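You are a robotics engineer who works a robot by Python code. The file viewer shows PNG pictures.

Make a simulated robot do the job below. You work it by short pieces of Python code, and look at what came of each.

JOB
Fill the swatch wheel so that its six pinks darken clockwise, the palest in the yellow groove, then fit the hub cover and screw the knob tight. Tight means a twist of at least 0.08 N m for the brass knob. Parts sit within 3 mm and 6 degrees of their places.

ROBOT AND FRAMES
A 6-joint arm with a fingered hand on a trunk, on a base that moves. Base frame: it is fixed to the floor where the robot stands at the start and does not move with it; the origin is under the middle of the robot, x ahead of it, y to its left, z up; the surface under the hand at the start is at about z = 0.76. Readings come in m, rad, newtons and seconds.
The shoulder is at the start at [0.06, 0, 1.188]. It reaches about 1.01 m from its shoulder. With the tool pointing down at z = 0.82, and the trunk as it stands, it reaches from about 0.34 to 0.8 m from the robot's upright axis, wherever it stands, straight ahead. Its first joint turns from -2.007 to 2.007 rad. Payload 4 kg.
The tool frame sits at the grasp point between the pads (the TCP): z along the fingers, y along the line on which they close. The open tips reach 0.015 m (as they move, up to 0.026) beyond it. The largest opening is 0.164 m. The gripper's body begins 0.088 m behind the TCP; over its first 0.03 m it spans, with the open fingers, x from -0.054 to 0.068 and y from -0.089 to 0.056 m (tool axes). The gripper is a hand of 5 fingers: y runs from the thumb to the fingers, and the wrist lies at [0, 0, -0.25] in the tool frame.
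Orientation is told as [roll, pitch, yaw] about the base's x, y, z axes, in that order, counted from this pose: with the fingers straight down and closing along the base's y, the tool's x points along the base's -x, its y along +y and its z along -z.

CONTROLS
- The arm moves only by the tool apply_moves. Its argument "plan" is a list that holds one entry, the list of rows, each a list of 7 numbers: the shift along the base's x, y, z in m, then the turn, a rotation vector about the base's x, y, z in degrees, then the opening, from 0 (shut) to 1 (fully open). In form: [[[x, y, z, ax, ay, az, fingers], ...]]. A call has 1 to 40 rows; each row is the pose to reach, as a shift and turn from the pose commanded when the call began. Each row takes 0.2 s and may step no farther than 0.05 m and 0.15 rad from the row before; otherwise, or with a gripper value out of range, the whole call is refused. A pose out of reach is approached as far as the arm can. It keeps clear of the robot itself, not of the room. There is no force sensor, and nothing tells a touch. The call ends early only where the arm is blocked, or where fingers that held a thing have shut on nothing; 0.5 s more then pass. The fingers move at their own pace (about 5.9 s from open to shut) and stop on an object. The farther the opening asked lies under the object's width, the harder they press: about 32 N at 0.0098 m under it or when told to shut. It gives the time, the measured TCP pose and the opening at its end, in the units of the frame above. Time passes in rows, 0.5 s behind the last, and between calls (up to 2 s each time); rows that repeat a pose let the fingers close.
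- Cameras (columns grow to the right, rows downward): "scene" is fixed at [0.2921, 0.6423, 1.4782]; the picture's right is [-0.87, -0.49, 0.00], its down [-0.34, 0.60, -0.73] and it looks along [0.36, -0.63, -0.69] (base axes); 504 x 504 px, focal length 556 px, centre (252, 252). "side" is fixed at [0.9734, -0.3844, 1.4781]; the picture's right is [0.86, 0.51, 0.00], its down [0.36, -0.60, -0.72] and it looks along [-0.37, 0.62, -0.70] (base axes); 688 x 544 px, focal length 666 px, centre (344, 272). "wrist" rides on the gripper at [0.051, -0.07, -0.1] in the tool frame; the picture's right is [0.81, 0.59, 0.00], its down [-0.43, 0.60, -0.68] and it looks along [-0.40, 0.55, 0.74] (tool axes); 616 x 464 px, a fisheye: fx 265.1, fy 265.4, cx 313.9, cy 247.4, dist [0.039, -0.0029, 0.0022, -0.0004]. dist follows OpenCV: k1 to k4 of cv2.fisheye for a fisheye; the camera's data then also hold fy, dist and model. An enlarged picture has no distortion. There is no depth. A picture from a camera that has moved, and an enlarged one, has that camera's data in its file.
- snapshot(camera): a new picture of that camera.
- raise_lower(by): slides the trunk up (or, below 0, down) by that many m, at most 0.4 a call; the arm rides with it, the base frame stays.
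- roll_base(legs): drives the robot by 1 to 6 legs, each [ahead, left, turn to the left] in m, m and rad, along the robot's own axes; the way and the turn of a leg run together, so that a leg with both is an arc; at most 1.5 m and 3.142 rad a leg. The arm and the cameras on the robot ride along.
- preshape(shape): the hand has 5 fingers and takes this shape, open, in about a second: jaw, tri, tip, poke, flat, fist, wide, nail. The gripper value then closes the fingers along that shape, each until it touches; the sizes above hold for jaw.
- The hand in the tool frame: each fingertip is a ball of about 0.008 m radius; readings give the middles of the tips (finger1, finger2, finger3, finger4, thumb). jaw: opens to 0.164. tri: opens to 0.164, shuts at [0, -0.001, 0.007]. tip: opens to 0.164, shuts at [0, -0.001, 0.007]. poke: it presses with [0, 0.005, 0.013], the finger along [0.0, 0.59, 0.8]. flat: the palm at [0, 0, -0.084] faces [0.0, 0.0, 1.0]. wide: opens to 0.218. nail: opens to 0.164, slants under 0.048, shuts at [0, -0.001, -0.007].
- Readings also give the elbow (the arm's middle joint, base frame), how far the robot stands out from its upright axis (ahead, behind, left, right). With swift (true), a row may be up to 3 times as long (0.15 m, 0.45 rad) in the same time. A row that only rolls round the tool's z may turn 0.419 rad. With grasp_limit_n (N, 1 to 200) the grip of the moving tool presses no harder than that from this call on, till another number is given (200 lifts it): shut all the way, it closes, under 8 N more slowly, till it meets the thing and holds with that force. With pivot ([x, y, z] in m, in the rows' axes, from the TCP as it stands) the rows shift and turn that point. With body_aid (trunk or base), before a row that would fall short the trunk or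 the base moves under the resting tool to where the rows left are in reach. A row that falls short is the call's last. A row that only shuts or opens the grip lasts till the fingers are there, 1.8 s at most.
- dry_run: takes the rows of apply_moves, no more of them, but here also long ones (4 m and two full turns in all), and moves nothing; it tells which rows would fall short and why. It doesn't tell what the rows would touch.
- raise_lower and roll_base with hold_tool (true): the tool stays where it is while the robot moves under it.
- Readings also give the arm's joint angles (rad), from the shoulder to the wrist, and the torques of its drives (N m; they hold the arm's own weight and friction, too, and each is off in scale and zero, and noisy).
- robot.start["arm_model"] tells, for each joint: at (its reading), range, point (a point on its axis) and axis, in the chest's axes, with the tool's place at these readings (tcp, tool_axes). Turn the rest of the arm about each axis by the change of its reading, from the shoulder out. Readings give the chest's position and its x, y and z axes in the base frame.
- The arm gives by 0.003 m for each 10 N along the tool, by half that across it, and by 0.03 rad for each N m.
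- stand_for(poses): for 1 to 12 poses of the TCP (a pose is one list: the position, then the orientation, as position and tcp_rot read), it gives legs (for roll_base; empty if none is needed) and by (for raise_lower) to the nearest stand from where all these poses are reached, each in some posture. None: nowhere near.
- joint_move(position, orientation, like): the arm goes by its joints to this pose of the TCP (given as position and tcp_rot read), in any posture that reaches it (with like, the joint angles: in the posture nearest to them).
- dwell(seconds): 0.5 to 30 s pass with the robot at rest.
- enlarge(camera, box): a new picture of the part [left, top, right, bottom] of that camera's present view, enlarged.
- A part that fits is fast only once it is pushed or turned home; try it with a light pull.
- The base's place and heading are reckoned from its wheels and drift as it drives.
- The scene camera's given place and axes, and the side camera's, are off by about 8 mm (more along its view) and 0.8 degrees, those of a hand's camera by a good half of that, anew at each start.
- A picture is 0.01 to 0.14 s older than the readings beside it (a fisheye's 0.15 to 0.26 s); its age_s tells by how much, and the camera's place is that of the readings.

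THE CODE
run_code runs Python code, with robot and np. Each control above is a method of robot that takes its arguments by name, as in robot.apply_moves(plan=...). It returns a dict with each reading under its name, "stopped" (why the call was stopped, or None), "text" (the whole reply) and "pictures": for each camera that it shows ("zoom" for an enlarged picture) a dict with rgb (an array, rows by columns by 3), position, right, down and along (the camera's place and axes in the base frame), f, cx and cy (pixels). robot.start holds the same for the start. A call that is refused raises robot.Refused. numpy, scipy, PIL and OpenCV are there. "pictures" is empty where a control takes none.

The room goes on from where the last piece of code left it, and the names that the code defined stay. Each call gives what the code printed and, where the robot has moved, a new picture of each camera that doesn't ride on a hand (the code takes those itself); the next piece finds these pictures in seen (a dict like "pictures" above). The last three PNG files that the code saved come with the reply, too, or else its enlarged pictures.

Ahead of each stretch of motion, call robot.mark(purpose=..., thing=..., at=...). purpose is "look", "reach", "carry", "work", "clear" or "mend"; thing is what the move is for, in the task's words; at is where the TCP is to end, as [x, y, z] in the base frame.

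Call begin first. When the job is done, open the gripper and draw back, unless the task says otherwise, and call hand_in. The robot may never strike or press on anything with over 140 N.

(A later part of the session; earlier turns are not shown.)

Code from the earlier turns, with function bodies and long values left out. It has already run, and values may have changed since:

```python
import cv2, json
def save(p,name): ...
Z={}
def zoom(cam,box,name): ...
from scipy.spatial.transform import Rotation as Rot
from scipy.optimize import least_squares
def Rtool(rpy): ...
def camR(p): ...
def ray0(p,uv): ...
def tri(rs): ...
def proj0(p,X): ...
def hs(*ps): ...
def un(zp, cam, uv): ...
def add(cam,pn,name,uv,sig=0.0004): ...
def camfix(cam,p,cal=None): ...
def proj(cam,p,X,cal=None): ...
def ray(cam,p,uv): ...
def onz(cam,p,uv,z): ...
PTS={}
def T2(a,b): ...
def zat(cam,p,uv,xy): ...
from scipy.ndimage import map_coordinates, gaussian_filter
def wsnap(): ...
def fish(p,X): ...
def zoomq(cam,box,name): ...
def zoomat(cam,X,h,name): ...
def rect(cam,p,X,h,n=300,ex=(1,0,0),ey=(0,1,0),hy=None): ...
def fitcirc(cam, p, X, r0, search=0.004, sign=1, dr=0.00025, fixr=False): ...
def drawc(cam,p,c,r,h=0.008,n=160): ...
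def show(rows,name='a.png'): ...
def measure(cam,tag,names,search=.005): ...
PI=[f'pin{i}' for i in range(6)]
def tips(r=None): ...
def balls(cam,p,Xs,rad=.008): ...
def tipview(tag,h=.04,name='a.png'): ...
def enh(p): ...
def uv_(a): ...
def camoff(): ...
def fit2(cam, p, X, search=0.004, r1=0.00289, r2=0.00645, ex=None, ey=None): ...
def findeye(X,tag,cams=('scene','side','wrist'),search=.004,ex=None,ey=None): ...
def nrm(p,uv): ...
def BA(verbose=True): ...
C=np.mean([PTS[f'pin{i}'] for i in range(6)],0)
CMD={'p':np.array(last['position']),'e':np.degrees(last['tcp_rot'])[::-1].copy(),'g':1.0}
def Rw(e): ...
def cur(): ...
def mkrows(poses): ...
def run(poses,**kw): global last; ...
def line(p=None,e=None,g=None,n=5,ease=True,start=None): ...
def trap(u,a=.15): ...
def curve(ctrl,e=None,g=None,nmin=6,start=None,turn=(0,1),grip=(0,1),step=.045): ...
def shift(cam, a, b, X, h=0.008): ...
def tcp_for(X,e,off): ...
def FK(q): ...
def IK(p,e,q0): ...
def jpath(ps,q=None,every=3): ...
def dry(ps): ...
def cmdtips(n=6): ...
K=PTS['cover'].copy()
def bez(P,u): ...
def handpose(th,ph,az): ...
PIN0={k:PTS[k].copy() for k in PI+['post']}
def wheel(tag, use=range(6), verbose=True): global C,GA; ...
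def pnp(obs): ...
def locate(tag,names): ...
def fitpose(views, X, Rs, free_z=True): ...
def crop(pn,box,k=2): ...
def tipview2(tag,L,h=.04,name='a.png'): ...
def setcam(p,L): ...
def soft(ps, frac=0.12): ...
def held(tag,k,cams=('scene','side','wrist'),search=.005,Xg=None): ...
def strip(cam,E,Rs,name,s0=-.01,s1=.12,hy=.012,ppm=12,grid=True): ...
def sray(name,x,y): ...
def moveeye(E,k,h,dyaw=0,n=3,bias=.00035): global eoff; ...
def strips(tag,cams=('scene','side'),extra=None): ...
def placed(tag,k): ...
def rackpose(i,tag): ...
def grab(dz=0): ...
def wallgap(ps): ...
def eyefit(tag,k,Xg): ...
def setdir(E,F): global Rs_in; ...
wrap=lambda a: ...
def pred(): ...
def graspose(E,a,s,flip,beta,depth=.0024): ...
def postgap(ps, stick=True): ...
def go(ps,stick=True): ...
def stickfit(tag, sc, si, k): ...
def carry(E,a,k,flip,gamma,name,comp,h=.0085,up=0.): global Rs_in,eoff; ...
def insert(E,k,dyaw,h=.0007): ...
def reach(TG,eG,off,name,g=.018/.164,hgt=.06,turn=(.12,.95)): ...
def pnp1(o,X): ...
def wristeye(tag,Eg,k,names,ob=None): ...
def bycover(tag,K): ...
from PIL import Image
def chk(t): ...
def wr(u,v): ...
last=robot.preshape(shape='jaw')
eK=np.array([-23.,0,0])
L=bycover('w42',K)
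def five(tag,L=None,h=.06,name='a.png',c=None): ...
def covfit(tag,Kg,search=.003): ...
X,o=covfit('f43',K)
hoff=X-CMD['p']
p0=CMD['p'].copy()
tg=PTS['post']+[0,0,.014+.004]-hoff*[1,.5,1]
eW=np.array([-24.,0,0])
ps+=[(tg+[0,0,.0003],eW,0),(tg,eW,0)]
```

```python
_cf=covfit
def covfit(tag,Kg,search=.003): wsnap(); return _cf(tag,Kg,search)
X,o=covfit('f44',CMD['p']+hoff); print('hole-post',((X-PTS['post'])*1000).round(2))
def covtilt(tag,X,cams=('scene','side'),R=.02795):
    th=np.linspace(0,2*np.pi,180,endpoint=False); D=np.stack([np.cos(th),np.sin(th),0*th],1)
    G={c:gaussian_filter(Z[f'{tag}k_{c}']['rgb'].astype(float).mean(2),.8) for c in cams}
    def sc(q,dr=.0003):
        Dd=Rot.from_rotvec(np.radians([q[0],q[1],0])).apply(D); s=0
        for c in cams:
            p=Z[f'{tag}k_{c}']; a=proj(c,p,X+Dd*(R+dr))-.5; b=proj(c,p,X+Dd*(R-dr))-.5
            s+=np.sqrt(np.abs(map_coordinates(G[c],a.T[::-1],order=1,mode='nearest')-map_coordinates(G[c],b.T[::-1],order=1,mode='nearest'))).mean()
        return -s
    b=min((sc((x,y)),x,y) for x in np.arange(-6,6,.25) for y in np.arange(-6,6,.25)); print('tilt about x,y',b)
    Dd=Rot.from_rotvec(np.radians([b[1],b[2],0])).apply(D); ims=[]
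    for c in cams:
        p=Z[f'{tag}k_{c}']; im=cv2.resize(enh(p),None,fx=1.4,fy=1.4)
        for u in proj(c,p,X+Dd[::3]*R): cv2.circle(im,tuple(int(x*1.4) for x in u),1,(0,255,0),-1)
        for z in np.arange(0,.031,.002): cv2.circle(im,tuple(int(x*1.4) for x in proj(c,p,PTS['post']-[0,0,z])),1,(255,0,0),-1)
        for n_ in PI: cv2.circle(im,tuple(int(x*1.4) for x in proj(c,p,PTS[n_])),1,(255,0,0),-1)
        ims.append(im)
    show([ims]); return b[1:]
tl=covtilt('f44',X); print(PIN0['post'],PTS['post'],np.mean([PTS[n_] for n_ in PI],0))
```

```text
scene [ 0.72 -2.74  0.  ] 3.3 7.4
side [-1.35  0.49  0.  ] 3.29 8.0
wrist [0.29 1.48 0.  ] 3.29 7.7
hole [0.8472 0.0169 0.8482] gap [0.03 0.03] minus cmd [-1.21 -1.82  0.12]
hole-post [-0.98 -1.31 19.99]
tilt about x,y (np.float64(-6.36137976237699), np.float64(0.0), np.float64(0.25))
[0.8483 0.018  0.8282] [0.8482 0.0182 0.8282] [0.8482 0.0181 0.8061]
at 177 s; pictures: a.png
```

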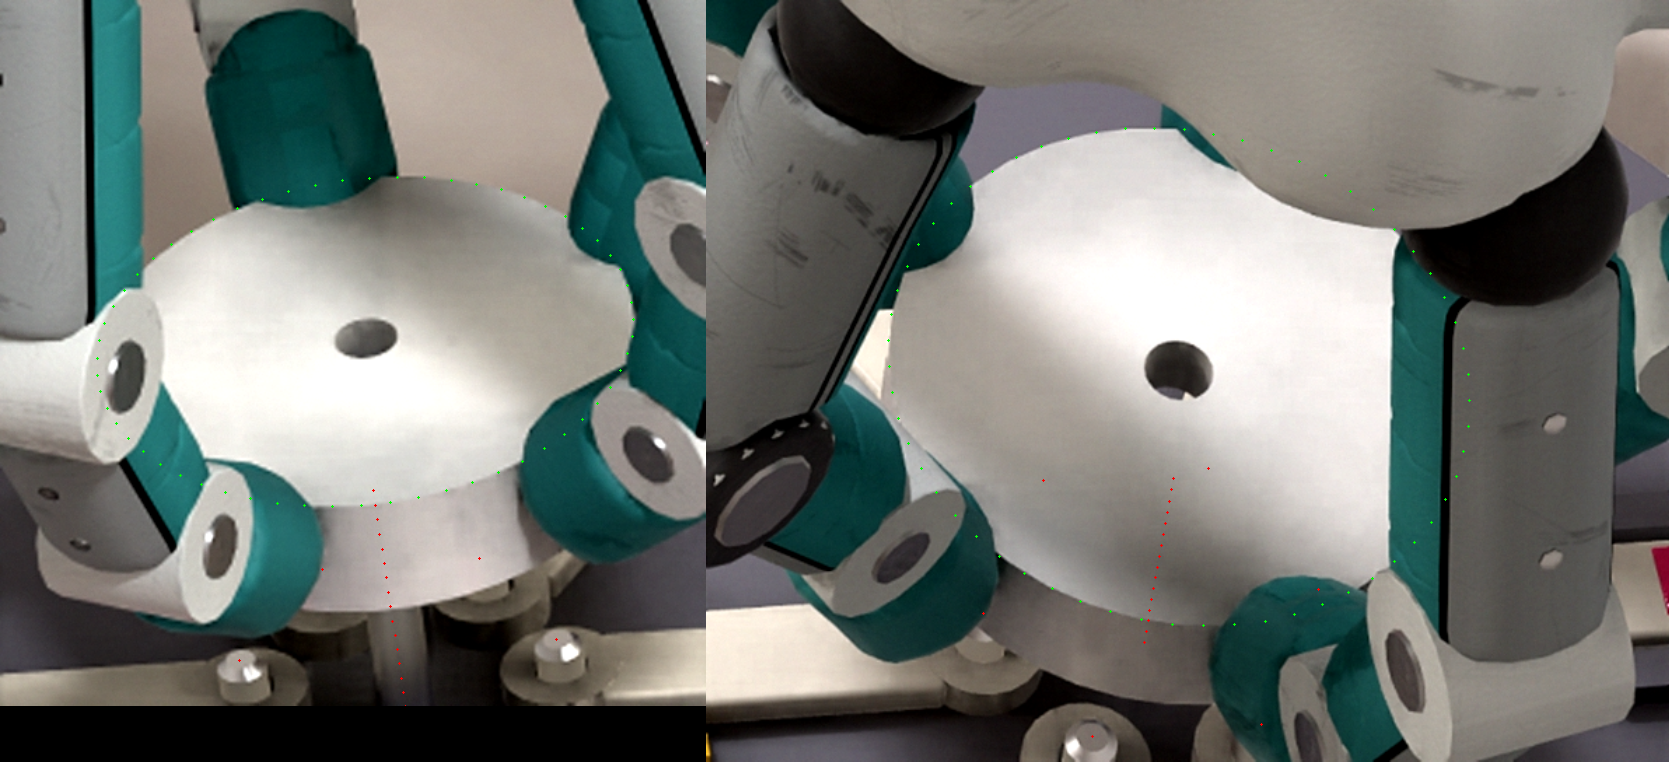

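```python
tg=CMD['p']+(PTS['post']+[0,0,.0108]-X)
run(soft(line(tg,n=3),.05))
X,o=covfit('f45',PTS['post']+[0,0,.0108]); print('hole-post',((X-PTS['post'])*1000).round(2)); tl=covtilt('f45',X)
```

```text
t 177.7 pos [0.8475, 0.0197, 0.8401] err mm [-1.9 -0.3  1.2] ypr [-23.78   0.    -0.74] open 0.0511 
 tips [[0.03, -0.0107, 0.0057], [0.0192, 0.0254, 0.0056], [-0.0199, 0.0258, 0.0067], [-0.03, -0.0104, 0.0073], [0.0004, -0.035, 0.0058]]
scene [-0.59  0.99  0.  ] 3.29 7.6
side [ 0.3  -0.32  0.  ] 3.28 8.1
wrist [-0.01  1.27  0.  ] 3.26 8.1
hole [0.8483 0.0184 0.8382] gap [0.01 0.01] minus cmd [-1.07 -1.61 -0.71]
hole-post [0.14 0.2  9.97]
tilt about x,y (np.float64(-7.110349590714243), np.float64(-0.25), np.float64(0.25))
at 178 s; pictures: scene, side, a.png
```

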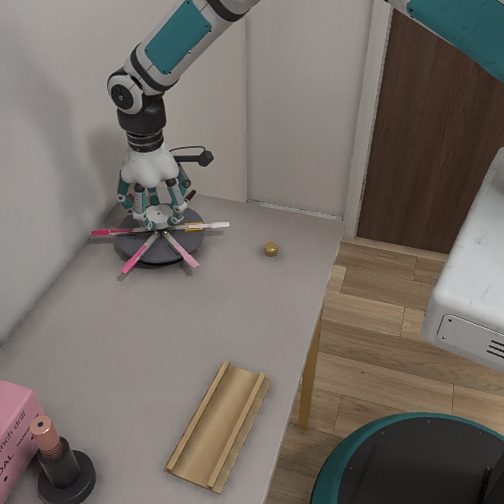

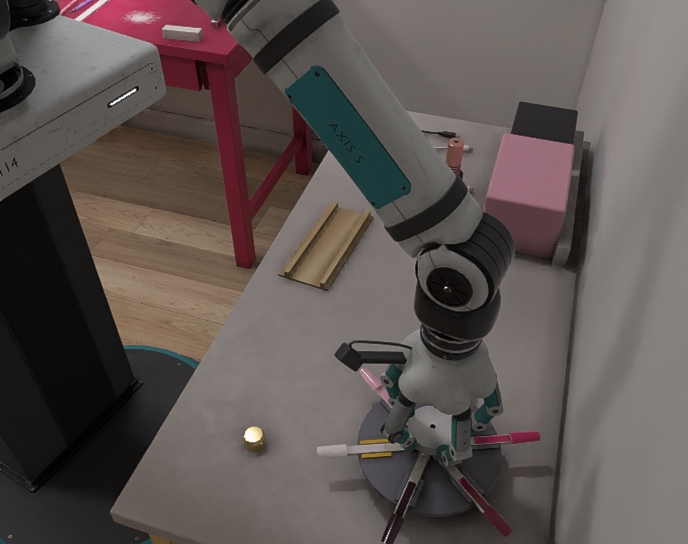

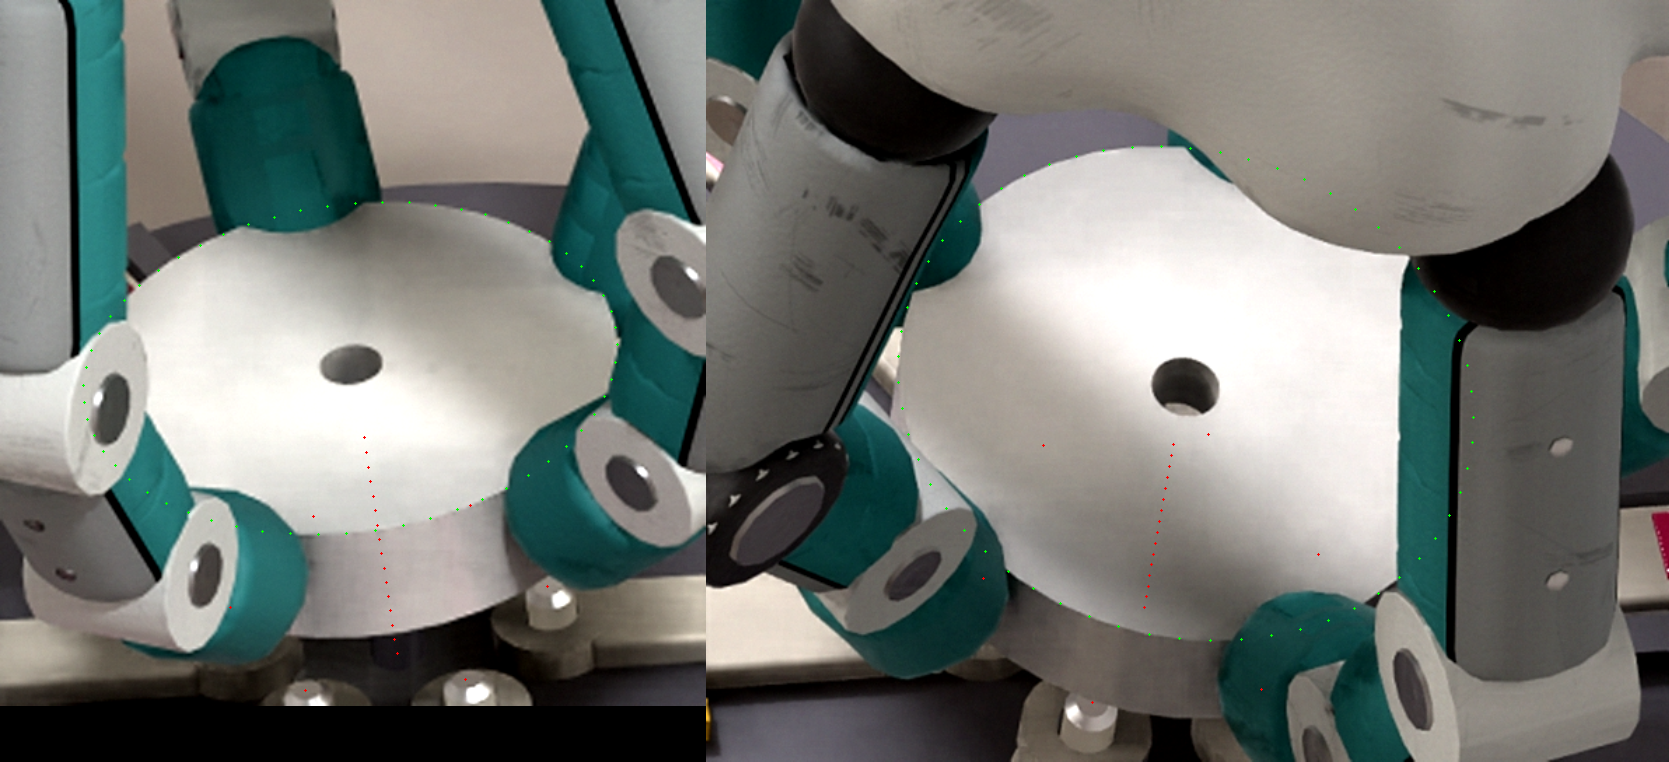

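```python
run(soft(line(CMD['p']+[0,0,-.0065],n=3),.05))
X,o=covfit('f46',PTS['post']+[0,0,.0035],.002); print('hole-post',((X-PTS['post'])*1000).round(2)); tl=covtilt('f46',X)
Image.fromarray(enh(zoomat('wrist',X,.012,'w46'))).save('w.png')
```

```text
t 178.8 pos [0.8481, 0.0195, 0.8333] err mm [-1.3 -0.5  0.9] ypr [-23.78   0.    -0.74] open 0.0512 
 tips [[0.03, -0.0107, 0.0057], [0.0192, 0.0254, 0.0056], [-0.0199, 0.0258, 0.0067], [-0.03, -0.0104, 0.0073], [0.0004, -0.035, 0.0058]]
scene [0.02 0.1  0.  ] 3.31 7.7
side [ 0.26 -0.14  0.  ] 3.32 7.9
wrist [-0.12  1.95  0.  ] 3.27 7.8
hole [0.8484 0.0181 0.8315] gap [0.03 0.03] minus cmd [-1.01 -1.86 -0.86]
hole-post [ 0.2  -0.05  3.33]
tilt about x,y (np.float64(-7.297064191005855), np.float64(-0.25), np.float64(0.0))
at 179 s; pictures: scene, side, a.png, w.png
```

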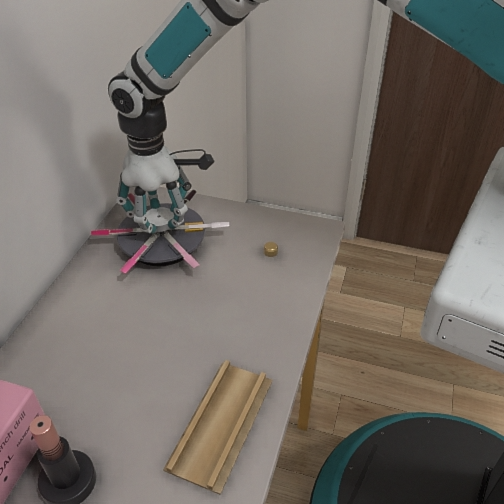

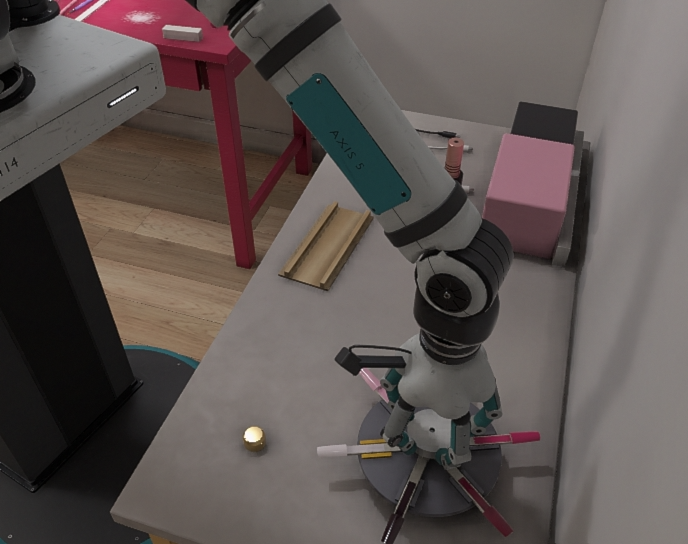

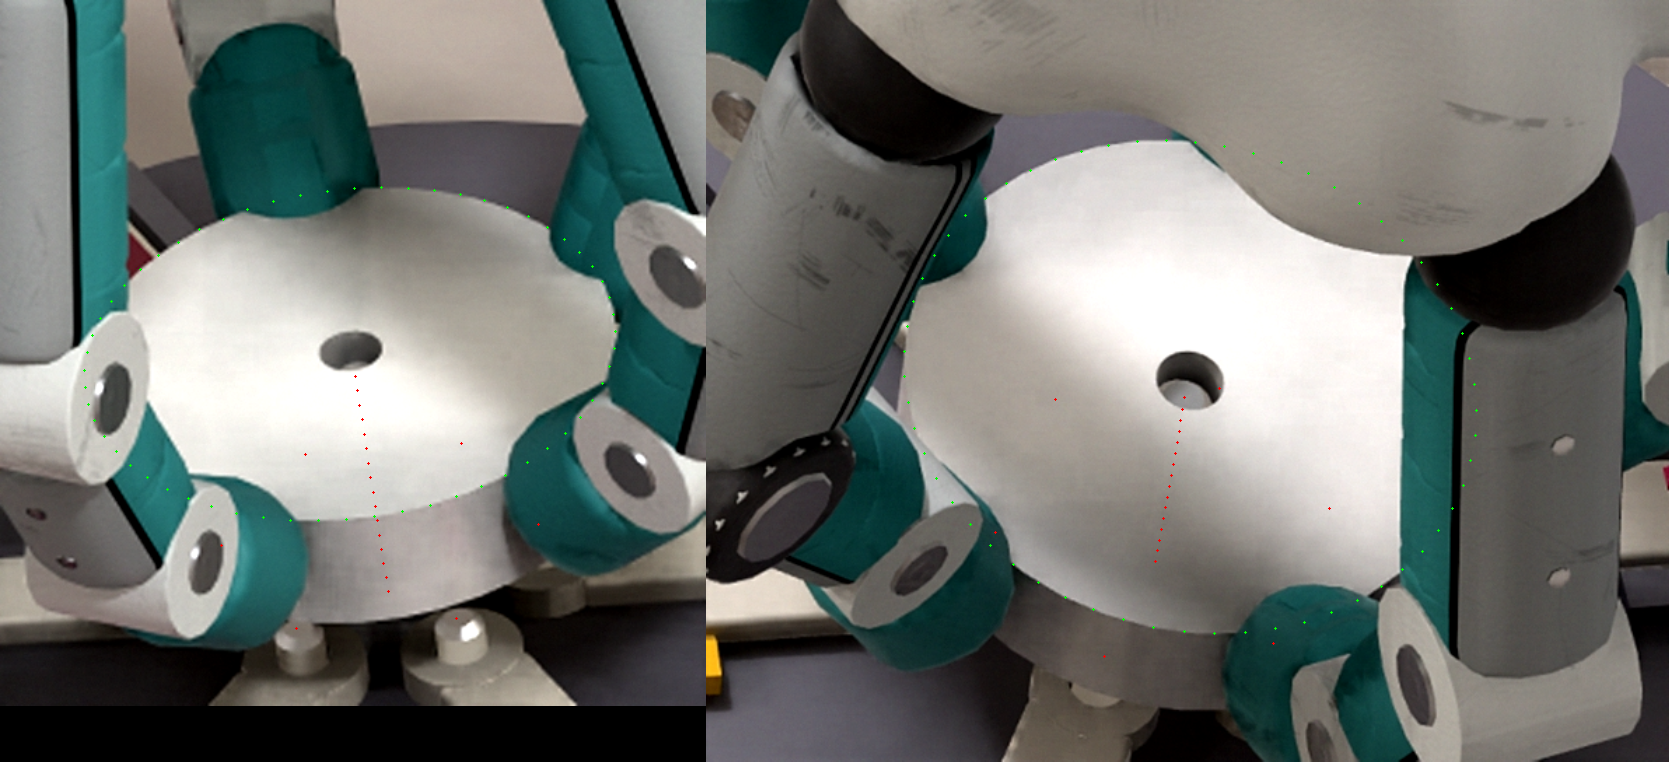

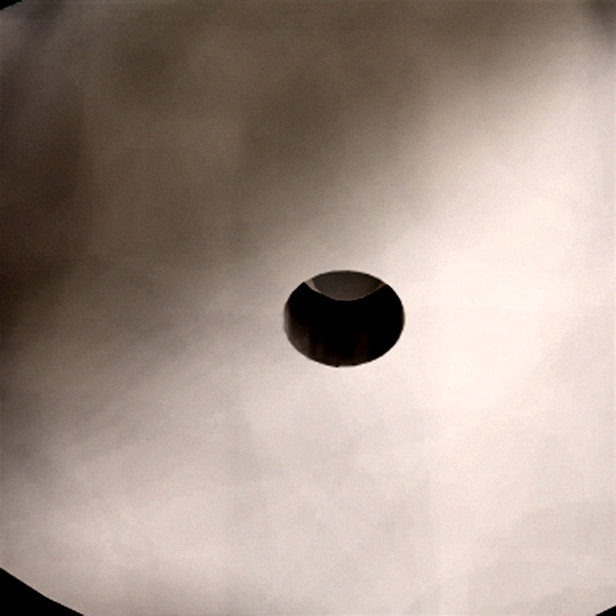

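```python
run(soft(line(CMD['p']+[-.0001,0,-.0151],n=5),.05))
wsnap(); Xg=PTS['post'].copy(); Xg[2]=.8164
def covz(tag,cams=('scene','side')):
    for cam in cams: zoomat(cam,Xg,.04,f'{tag}k_{cam}')
    rs=[]
    for cam in cams:
        c,r_,s_,uv=fitcirc(cam,Z[f'{tag}k_{cam}'],Xg,.02795,.004,0,.0003,True); rs.append(ray(cam,Z[f'{tag}k_{cam}'],uv))
    X,e_=tri(rs); print('cover top',X,((X-PTS['post'])*1000).round(2),np.round(np.array(e_)*1000,2)); covtilt(tag,X); return X
X=covz('f47')
```

```text
t 180.1 pos [0.8489, 0.02, 0.8177] err mm [-0.4 -0.   0.4] ypr [-23.78   0.    -0.74] open 0.0516 
 tips [[0.03, -0.0107, 0.0057], [0.0176, 0.0249, 0.0062], [-0.0199, 0.0258, 0.0067], [-0.0292, -0.0105, 0.0061], [0.0004, -0.035, 0.0058]]
cover top [0.8484 0.0183 0.8163] [  0.24   0.15 -11.88] [0.1 0.1]
tilt about x,y (np.float64(-7.507772983016062), np.float64(-0.25), np.float64(0.0))
at 180 s; pictures: scene, side, a.png
```

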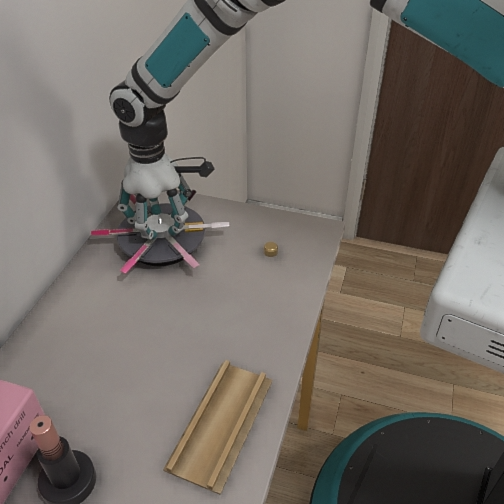

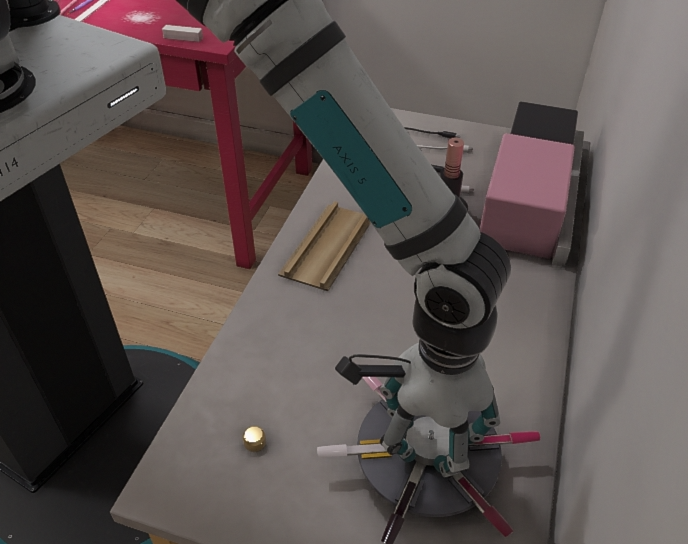

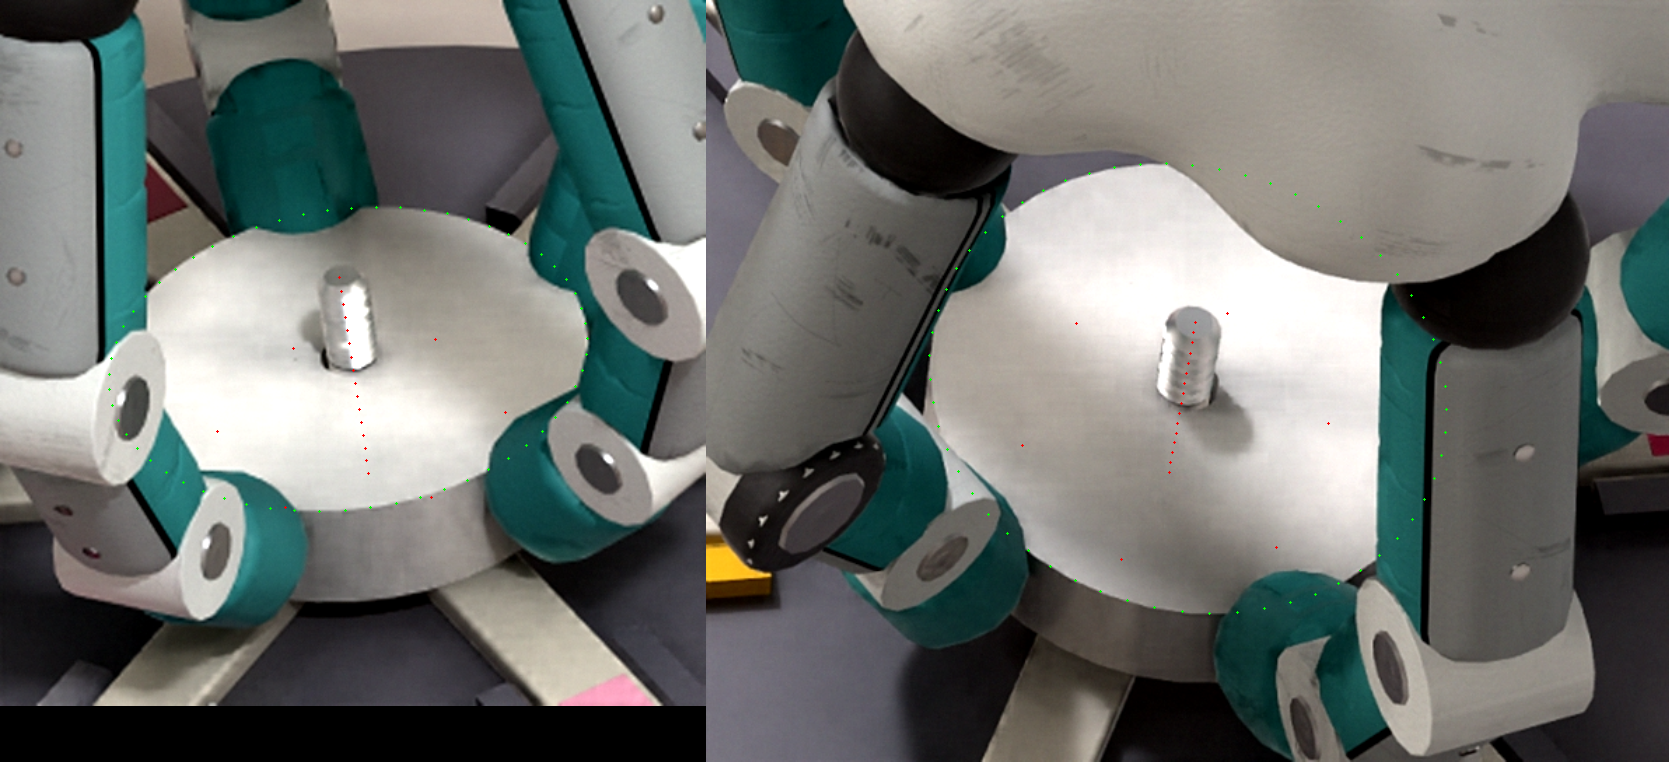

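```python
def knobpts(q,cam,p,geo):
    # q: x,y,ztop,yaw(deg),tx,ty ; geo: r_top,r_out,h_chamfer,H
    Rk=Rot.from_rotvec(np.radians([q[4],q[5],0]))*Rot.from_euler('z',q[3],degrees=True); th=np.radians(np.arange(13)*30); D=np.stack([np.cos(th),np.sin(th),0*th],1)
    return [np.array(q[:3])+Rk.apply(D*r-[0,0,h]) for r,h in((geo[0],0),(geo[1],geo[2]),(geo[1],geo[3]))]
def knobdraw(q,cam,p,geo,k=1.5):
    im=cv2.resize(enh(p),None,fx=k,fy=k)
    for ring,col in zip(knobpts(q,cam,p,geo),((0,255,0),(0,255,255),(255,0,0))):
        for u in proj(cam,p,ring): cv2.circle(im,tuple(int(x*k*16) for x in u),32,col,1,cv2.LINE_AA,4)
    return im
# picked vertices (600 px views)
sc=lambda u,v:np.array([u-600,v-600])*504/600
si=lambda u,v:np.array([u*688/600,(v-600)*544/600])
obs=[('scene','c41kn',sc(*uv),r) for uv,r in(((871,772),0),((932,772),0),((985,789),0),((818,794),0),((946,1063),2),((876,1063),2),((812,1042),2),((1006,1038),2),((772,1001),2),((1039,994),2),((947,968),1),((875,968),1),((811,947),1),((1006,942),1))]
obs+=[('side','s41kn',si(*uv),r) for uv,r in(((262,1095),2),((329,1094),2),((387,1052),2),((207,1049),2),((257,1014),1),((326,1013),1),((385,972),1),((275,734),0),((332,734),0))]
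def f(x):
    r=[]
    for cam,pn,uv,k in obs:
        U=proj(cam,Z[pn],knobpts([x[0],x[1],x[2],x[3],0,0],cam,Z[pn],x[4:])[k]); d=U-uv; r+=list(d[np.argmin((d**2).sum(1))])
    return np.array(r)
best=min((least_squares(f,[*PTS['knob'],a,.011,.0135,.0035,.0175],x_scale=[1e-3]*3+[5]+[1e-3]*4,loss='soft_l1') for a in(0,8,15,22)),key=lambda s:s.cost)
print(best.x*1000,np.abs(best.fun).max()); KQ=np.r_[best.x[:4],0,0]; KG=best.x[4:]
show([[knobdraw(KQ,'scene',Z['c41kn'],KG),knobdraw(KQ,'side',Z['s41kn'],KG)]])
```

```text
[  654.4573   -65.1815   778.5052 16283.7143    11.7153    13.8716     4.1272    16.9913] 7.703575937193307
at 180 s; pictures: a.png
```

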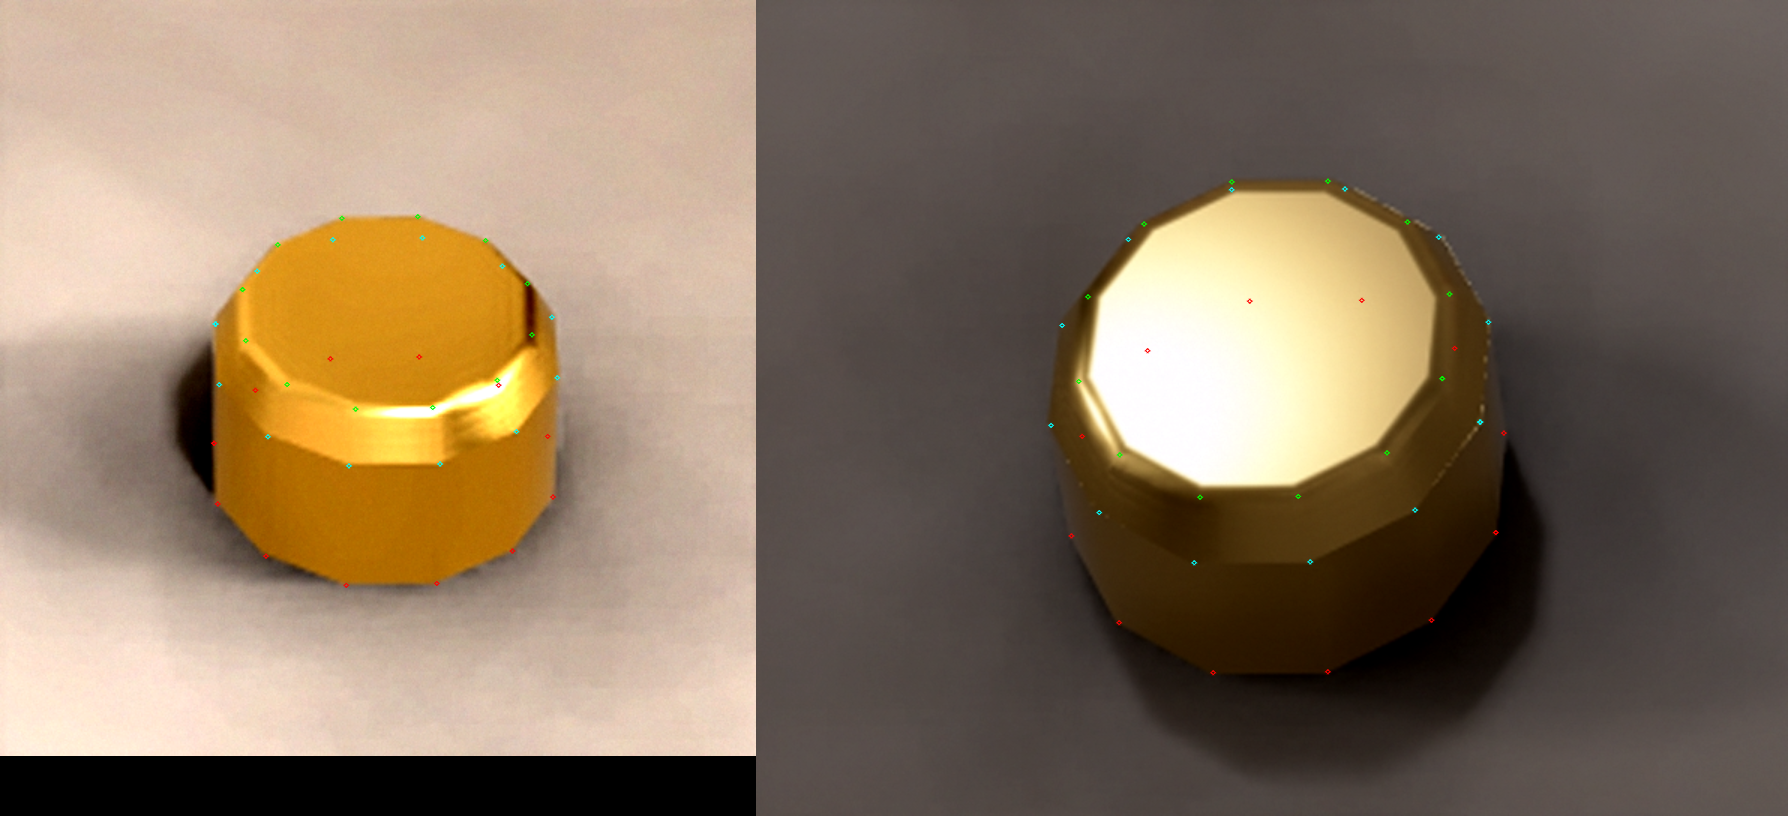

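```python
p0=CMD['p']+[0,0,-.0007]
robot.mark(purpose='clear',thing='hub cover',at=(p0+[0,0,.04]).tolist())
run([(p0,eW,0),(p0,eW,.064/.164)])
X=covz('f48')
eN=np.array([48.,0,0]); tg=np.array([KQ[0]+.0003,KQ[1]+.0003,.803])
ps=[(p0+[0,0,.008],eW,CMD['g'])]
ps+=curve([p0+[0,0,.06],p0+[-.04,-.02,.06],tg+[.02,.01,.06],tg+[0,0,.03],tg],e=eN,g=.043/.164,start=ps[-1],turn=(.08,.95),grip=(.25,.6),nmin=10)
print(np.array([p[0] for p in ps]).round(3)); dry(ps)
assert X[2]<.8172
robot.mark(purpose='reach',thing='brass knob',at=[float(KQ[0]),float(KQ[1]),.7785]); run(soft(ps))
five('f49',h=.04,name='b.png'); X=covz('f49')
```

```text
t 181.5 pos [0.848, 0.0199, 0.8157] err mm [-1.3 -0.1 -0.9] ypr [-23.78   0.    -0.74] open 0.0641 
 tips [[0.0387, -0.0116, 0.0075], [0.0225, 0.0315, 0.0064], [-0.0249, 0.0326, 0.0058], [-0.0376, -0.0128, 0.0073], [0.0004, -0.04, 0.0072]]
cover top [0.8485 0.018  0.8161] [  0.29  -0.2  -12.12] [0.04 0.04]
tilt about x,y (np.float64(-10.864735622019026), np.float64(-0.25), np.float64(0.0))
[[ 0.849  0.02   0.825]
 [ 0.849  0.02   0.83 ]
 [ 0.846  0.018  0.843]
 [ 0.833  0.013  0.857]
 [ 0.81   0.002  0.864]
 [ 0.78  -0.011  0.865]
 [ 0.746 -0.026  0.862]
 [ 0.713 -0.04   0.854]
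 [ 0.685 -0.051  0.843]
 [ 0.666 -0.06   0.83 ]
 [ 0.657 -0.064  0.816]
 [ 0.655 -0.065  0.806]
 [ 0.655 -0.065  0.803]]
13 every row is in reach
t 184.6 pos [0.6539, -0.0651, 0.804] err mm [-0.9 -0.2  1. ] ypr [47.73  0.   -0.4 ] open 0.0417 
 tips [[0.028, -0.009, 0.007], [0.0167, 0.024, 0.0077], [-0.0171, 0.0229, 0.0079], [-0.0281, -0.0088, 0.0071], [0.0003, -0.0284, 0.0064]]
cover top [0.8485 0.018  0.8161] [  0.31  -0.19 -12.12] [0.04 0.04]
tilt about x,y (np.float64(-15.386214814202734), np.float64(0.0), np.float64(0.0))
at 185 s; pictures: scene, side, b.png, a.png
```

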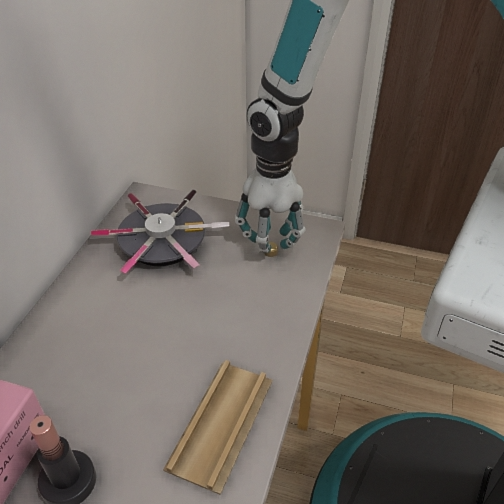

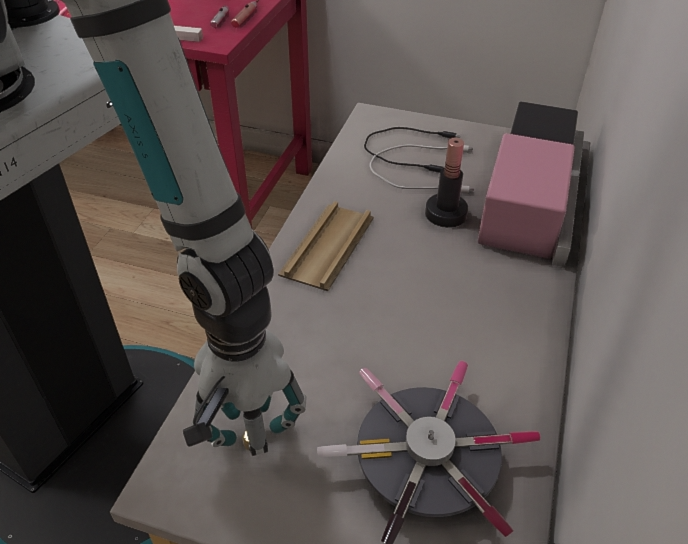

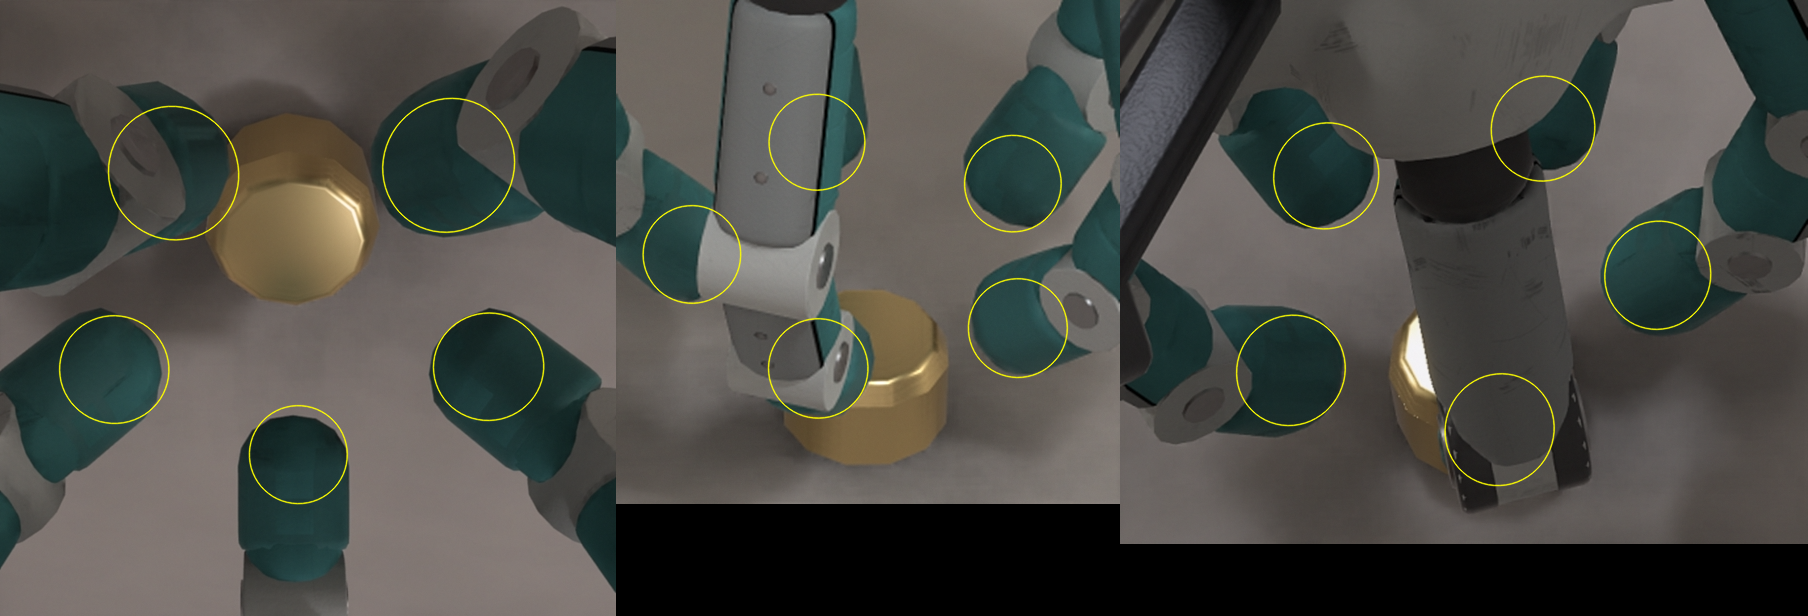

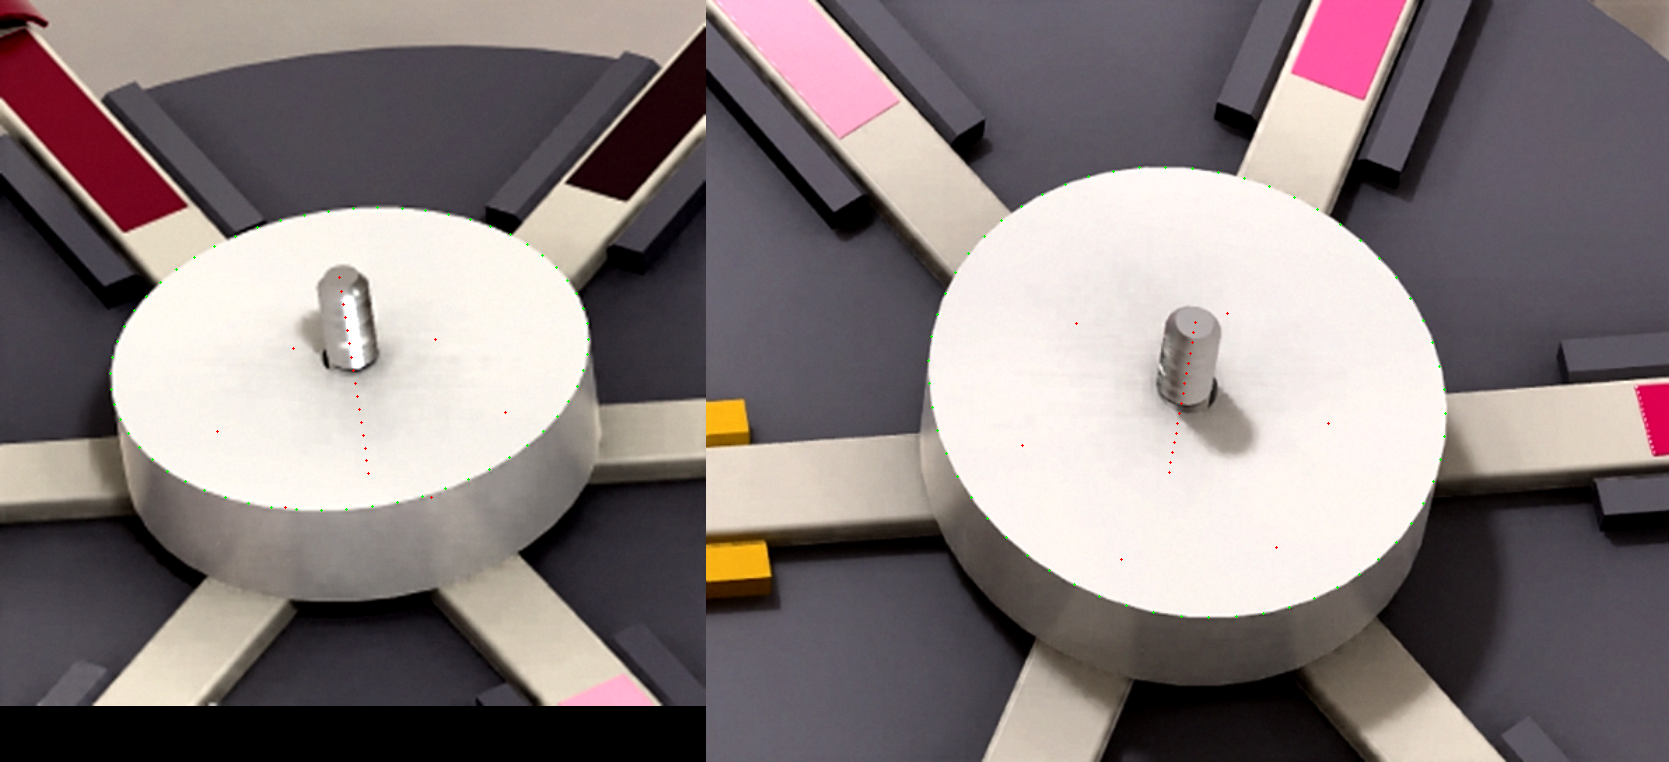

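```python
rs=[]
for cam in('scene','side'):
    p=zoomat(cam,PTS['post'],.025,f'post_{cam}'); c,r_,s_,uv=fitcirc(cam,p,PTS['post'],.0019,.0006,0,.00012,True); rs.append(ray(cam,p,uv)); print(cam,(c-PTS['post'])*1000,s_)
    zoomat(cam,C,.10,f'ref_{cam}')
PP,e_=tri(rs); print(PP*1000,e_)
show([[drawc(cam,Z[f'post_{cam}'],PP,.0019,.006,400) for cam in('scene','side')]],'b.png')
tg=np.array([KQ[0]+.0007,KQ[1]+.0004,.7778])
run(line(tg,n=4)+[(tg,eN,0)],grasp_limit_n=6)
wsnap()
show([[knobdraw(KQ,cam,zoomat(cam,KQ[:3]-[0,0,.005],.03,f'n50_{cam}'),KG,1.05) for cam in('wrist','scene','side')]])
```

```text
scene [ 0.013 -0.437  0.   ] 3.32206439957399
side [-0.1431 -0.0707  0.    ] 2.9796892854179253
[848.0521  17.9622 828.3974] [np.float64(3.537628656438106e-05), np.float64(3.537628656422857e-05)]
t 187.1 pos [0.6537, -0.0635, 0.7792] err mm [-1.5  1.3  1.4] ypr [47.73  0.   -0.4 ] open 0.0229 
 tips [[0.0192, -0.007, 0.0065], [0.0117, 0.0163, 0.0067], [-0.0106, 0.0151, 0.0072], [-0.018, -0.0066, 0.0069], [0.0001, -0.0187, 0.006]]
at 187 s; pictures: scene, side, b.png, a.png
```

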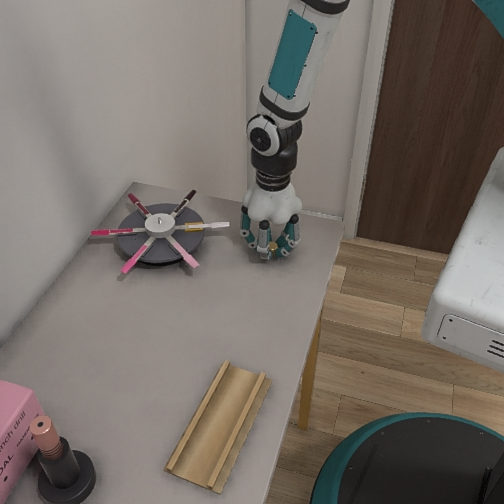

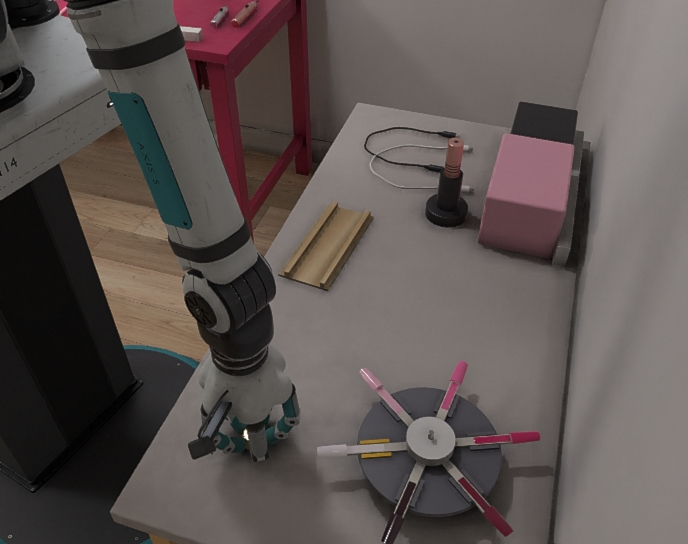

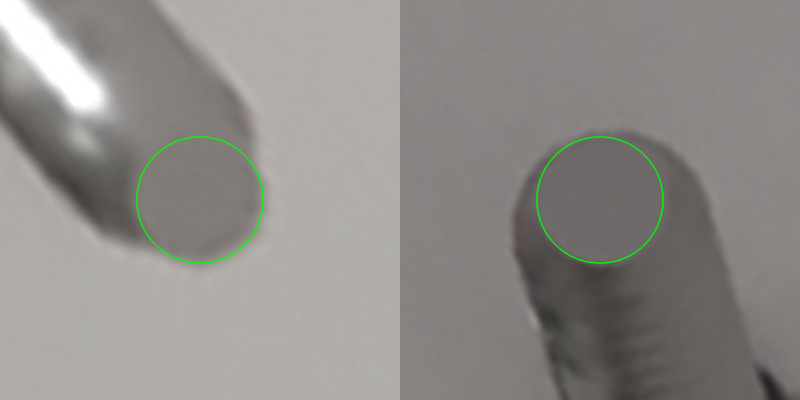

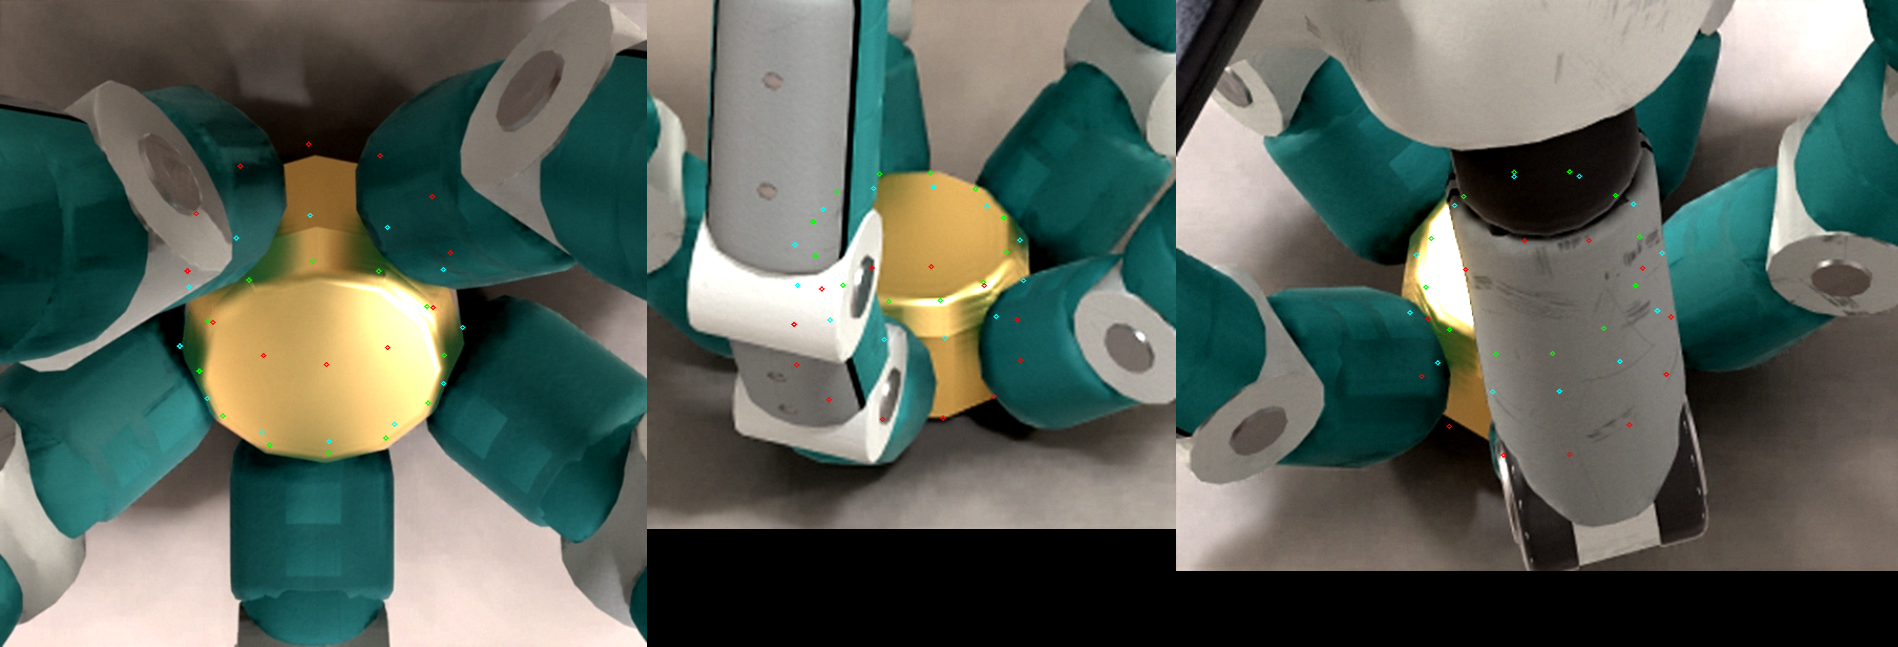

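```python
p0=CMD['p'].copy(); tg=PP+[.0008,.0004,.0196]
robot.mark(purpose='carry',thing='brass knob',at=(PP+[0,0,.012]).tolist())
ps=[(p0+[0,0,.003],eN,0),(p0+[0,0,.011],eN,0)]
ps+=curve([p0+[0,0,.075],[.74,-.03,.87],tg+[-.01,-.005,.035],tg+[0,0,.02],tg+[0,0,.003]],e=eN,start=ps[-1],nmin=11)
ps+=[(tg+[0,0,.0003],eN,0),(tg,eN,0)]
print(np.array([p[0] for p in ps]).round(3)); dry(ps); run(ps)
wsnap(); Q=KQ.copy(); Q[:3]=PP+[0,0,.0203]
show([[knobdraw(Q,cam,zoomat(cam,Q[:3]-[0,0,.008],.03,f'n51_{cam}'),KG,1.05) for cam in('wrist','scene','side')]])
```

```text
[[ 0.655 -0.065  0.781]
 [ 0.655 -0.065  0.789]
 [ 0.656 -0.065  0.797]
 [ 0.663 -0.061  0.817]
 [ 0.687 -0.051  0.84 ]
 [ 0.721 -0.037  0.855]
 [ 0.758 -0.022  0.865]
 [ 0.792 -0.007  0.87 ]
 [ 0.82   0.005  0.87 ]
 [ 0.838  0.013  0.866]
 [ 0.847  0.018  0.859]
 [ 0.849  0.018  0.853]
 [ 0.849  0.018  0.851]
 [ 0.849  0.018  0.848]
 [ 0.849  0.018  0.848]]
15 every row is in reach
t 190.2 pos [0.8473, 0.019, 0.8488] err mm [-1.6  0.6  0.8] ypr [47.73  0.   -0.4 ] open 0.023 
 tips [[0.0193, -0.0059, 0.0072], [0.0114, 0.016, 0.0059], [-0.0111, 0.0148, 0.0058], [-0.0168, -0.0052, 0.007], [0.0001, -0.0205, 0.0069]]
at 190 s; pictures: scene, side, a.png
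```

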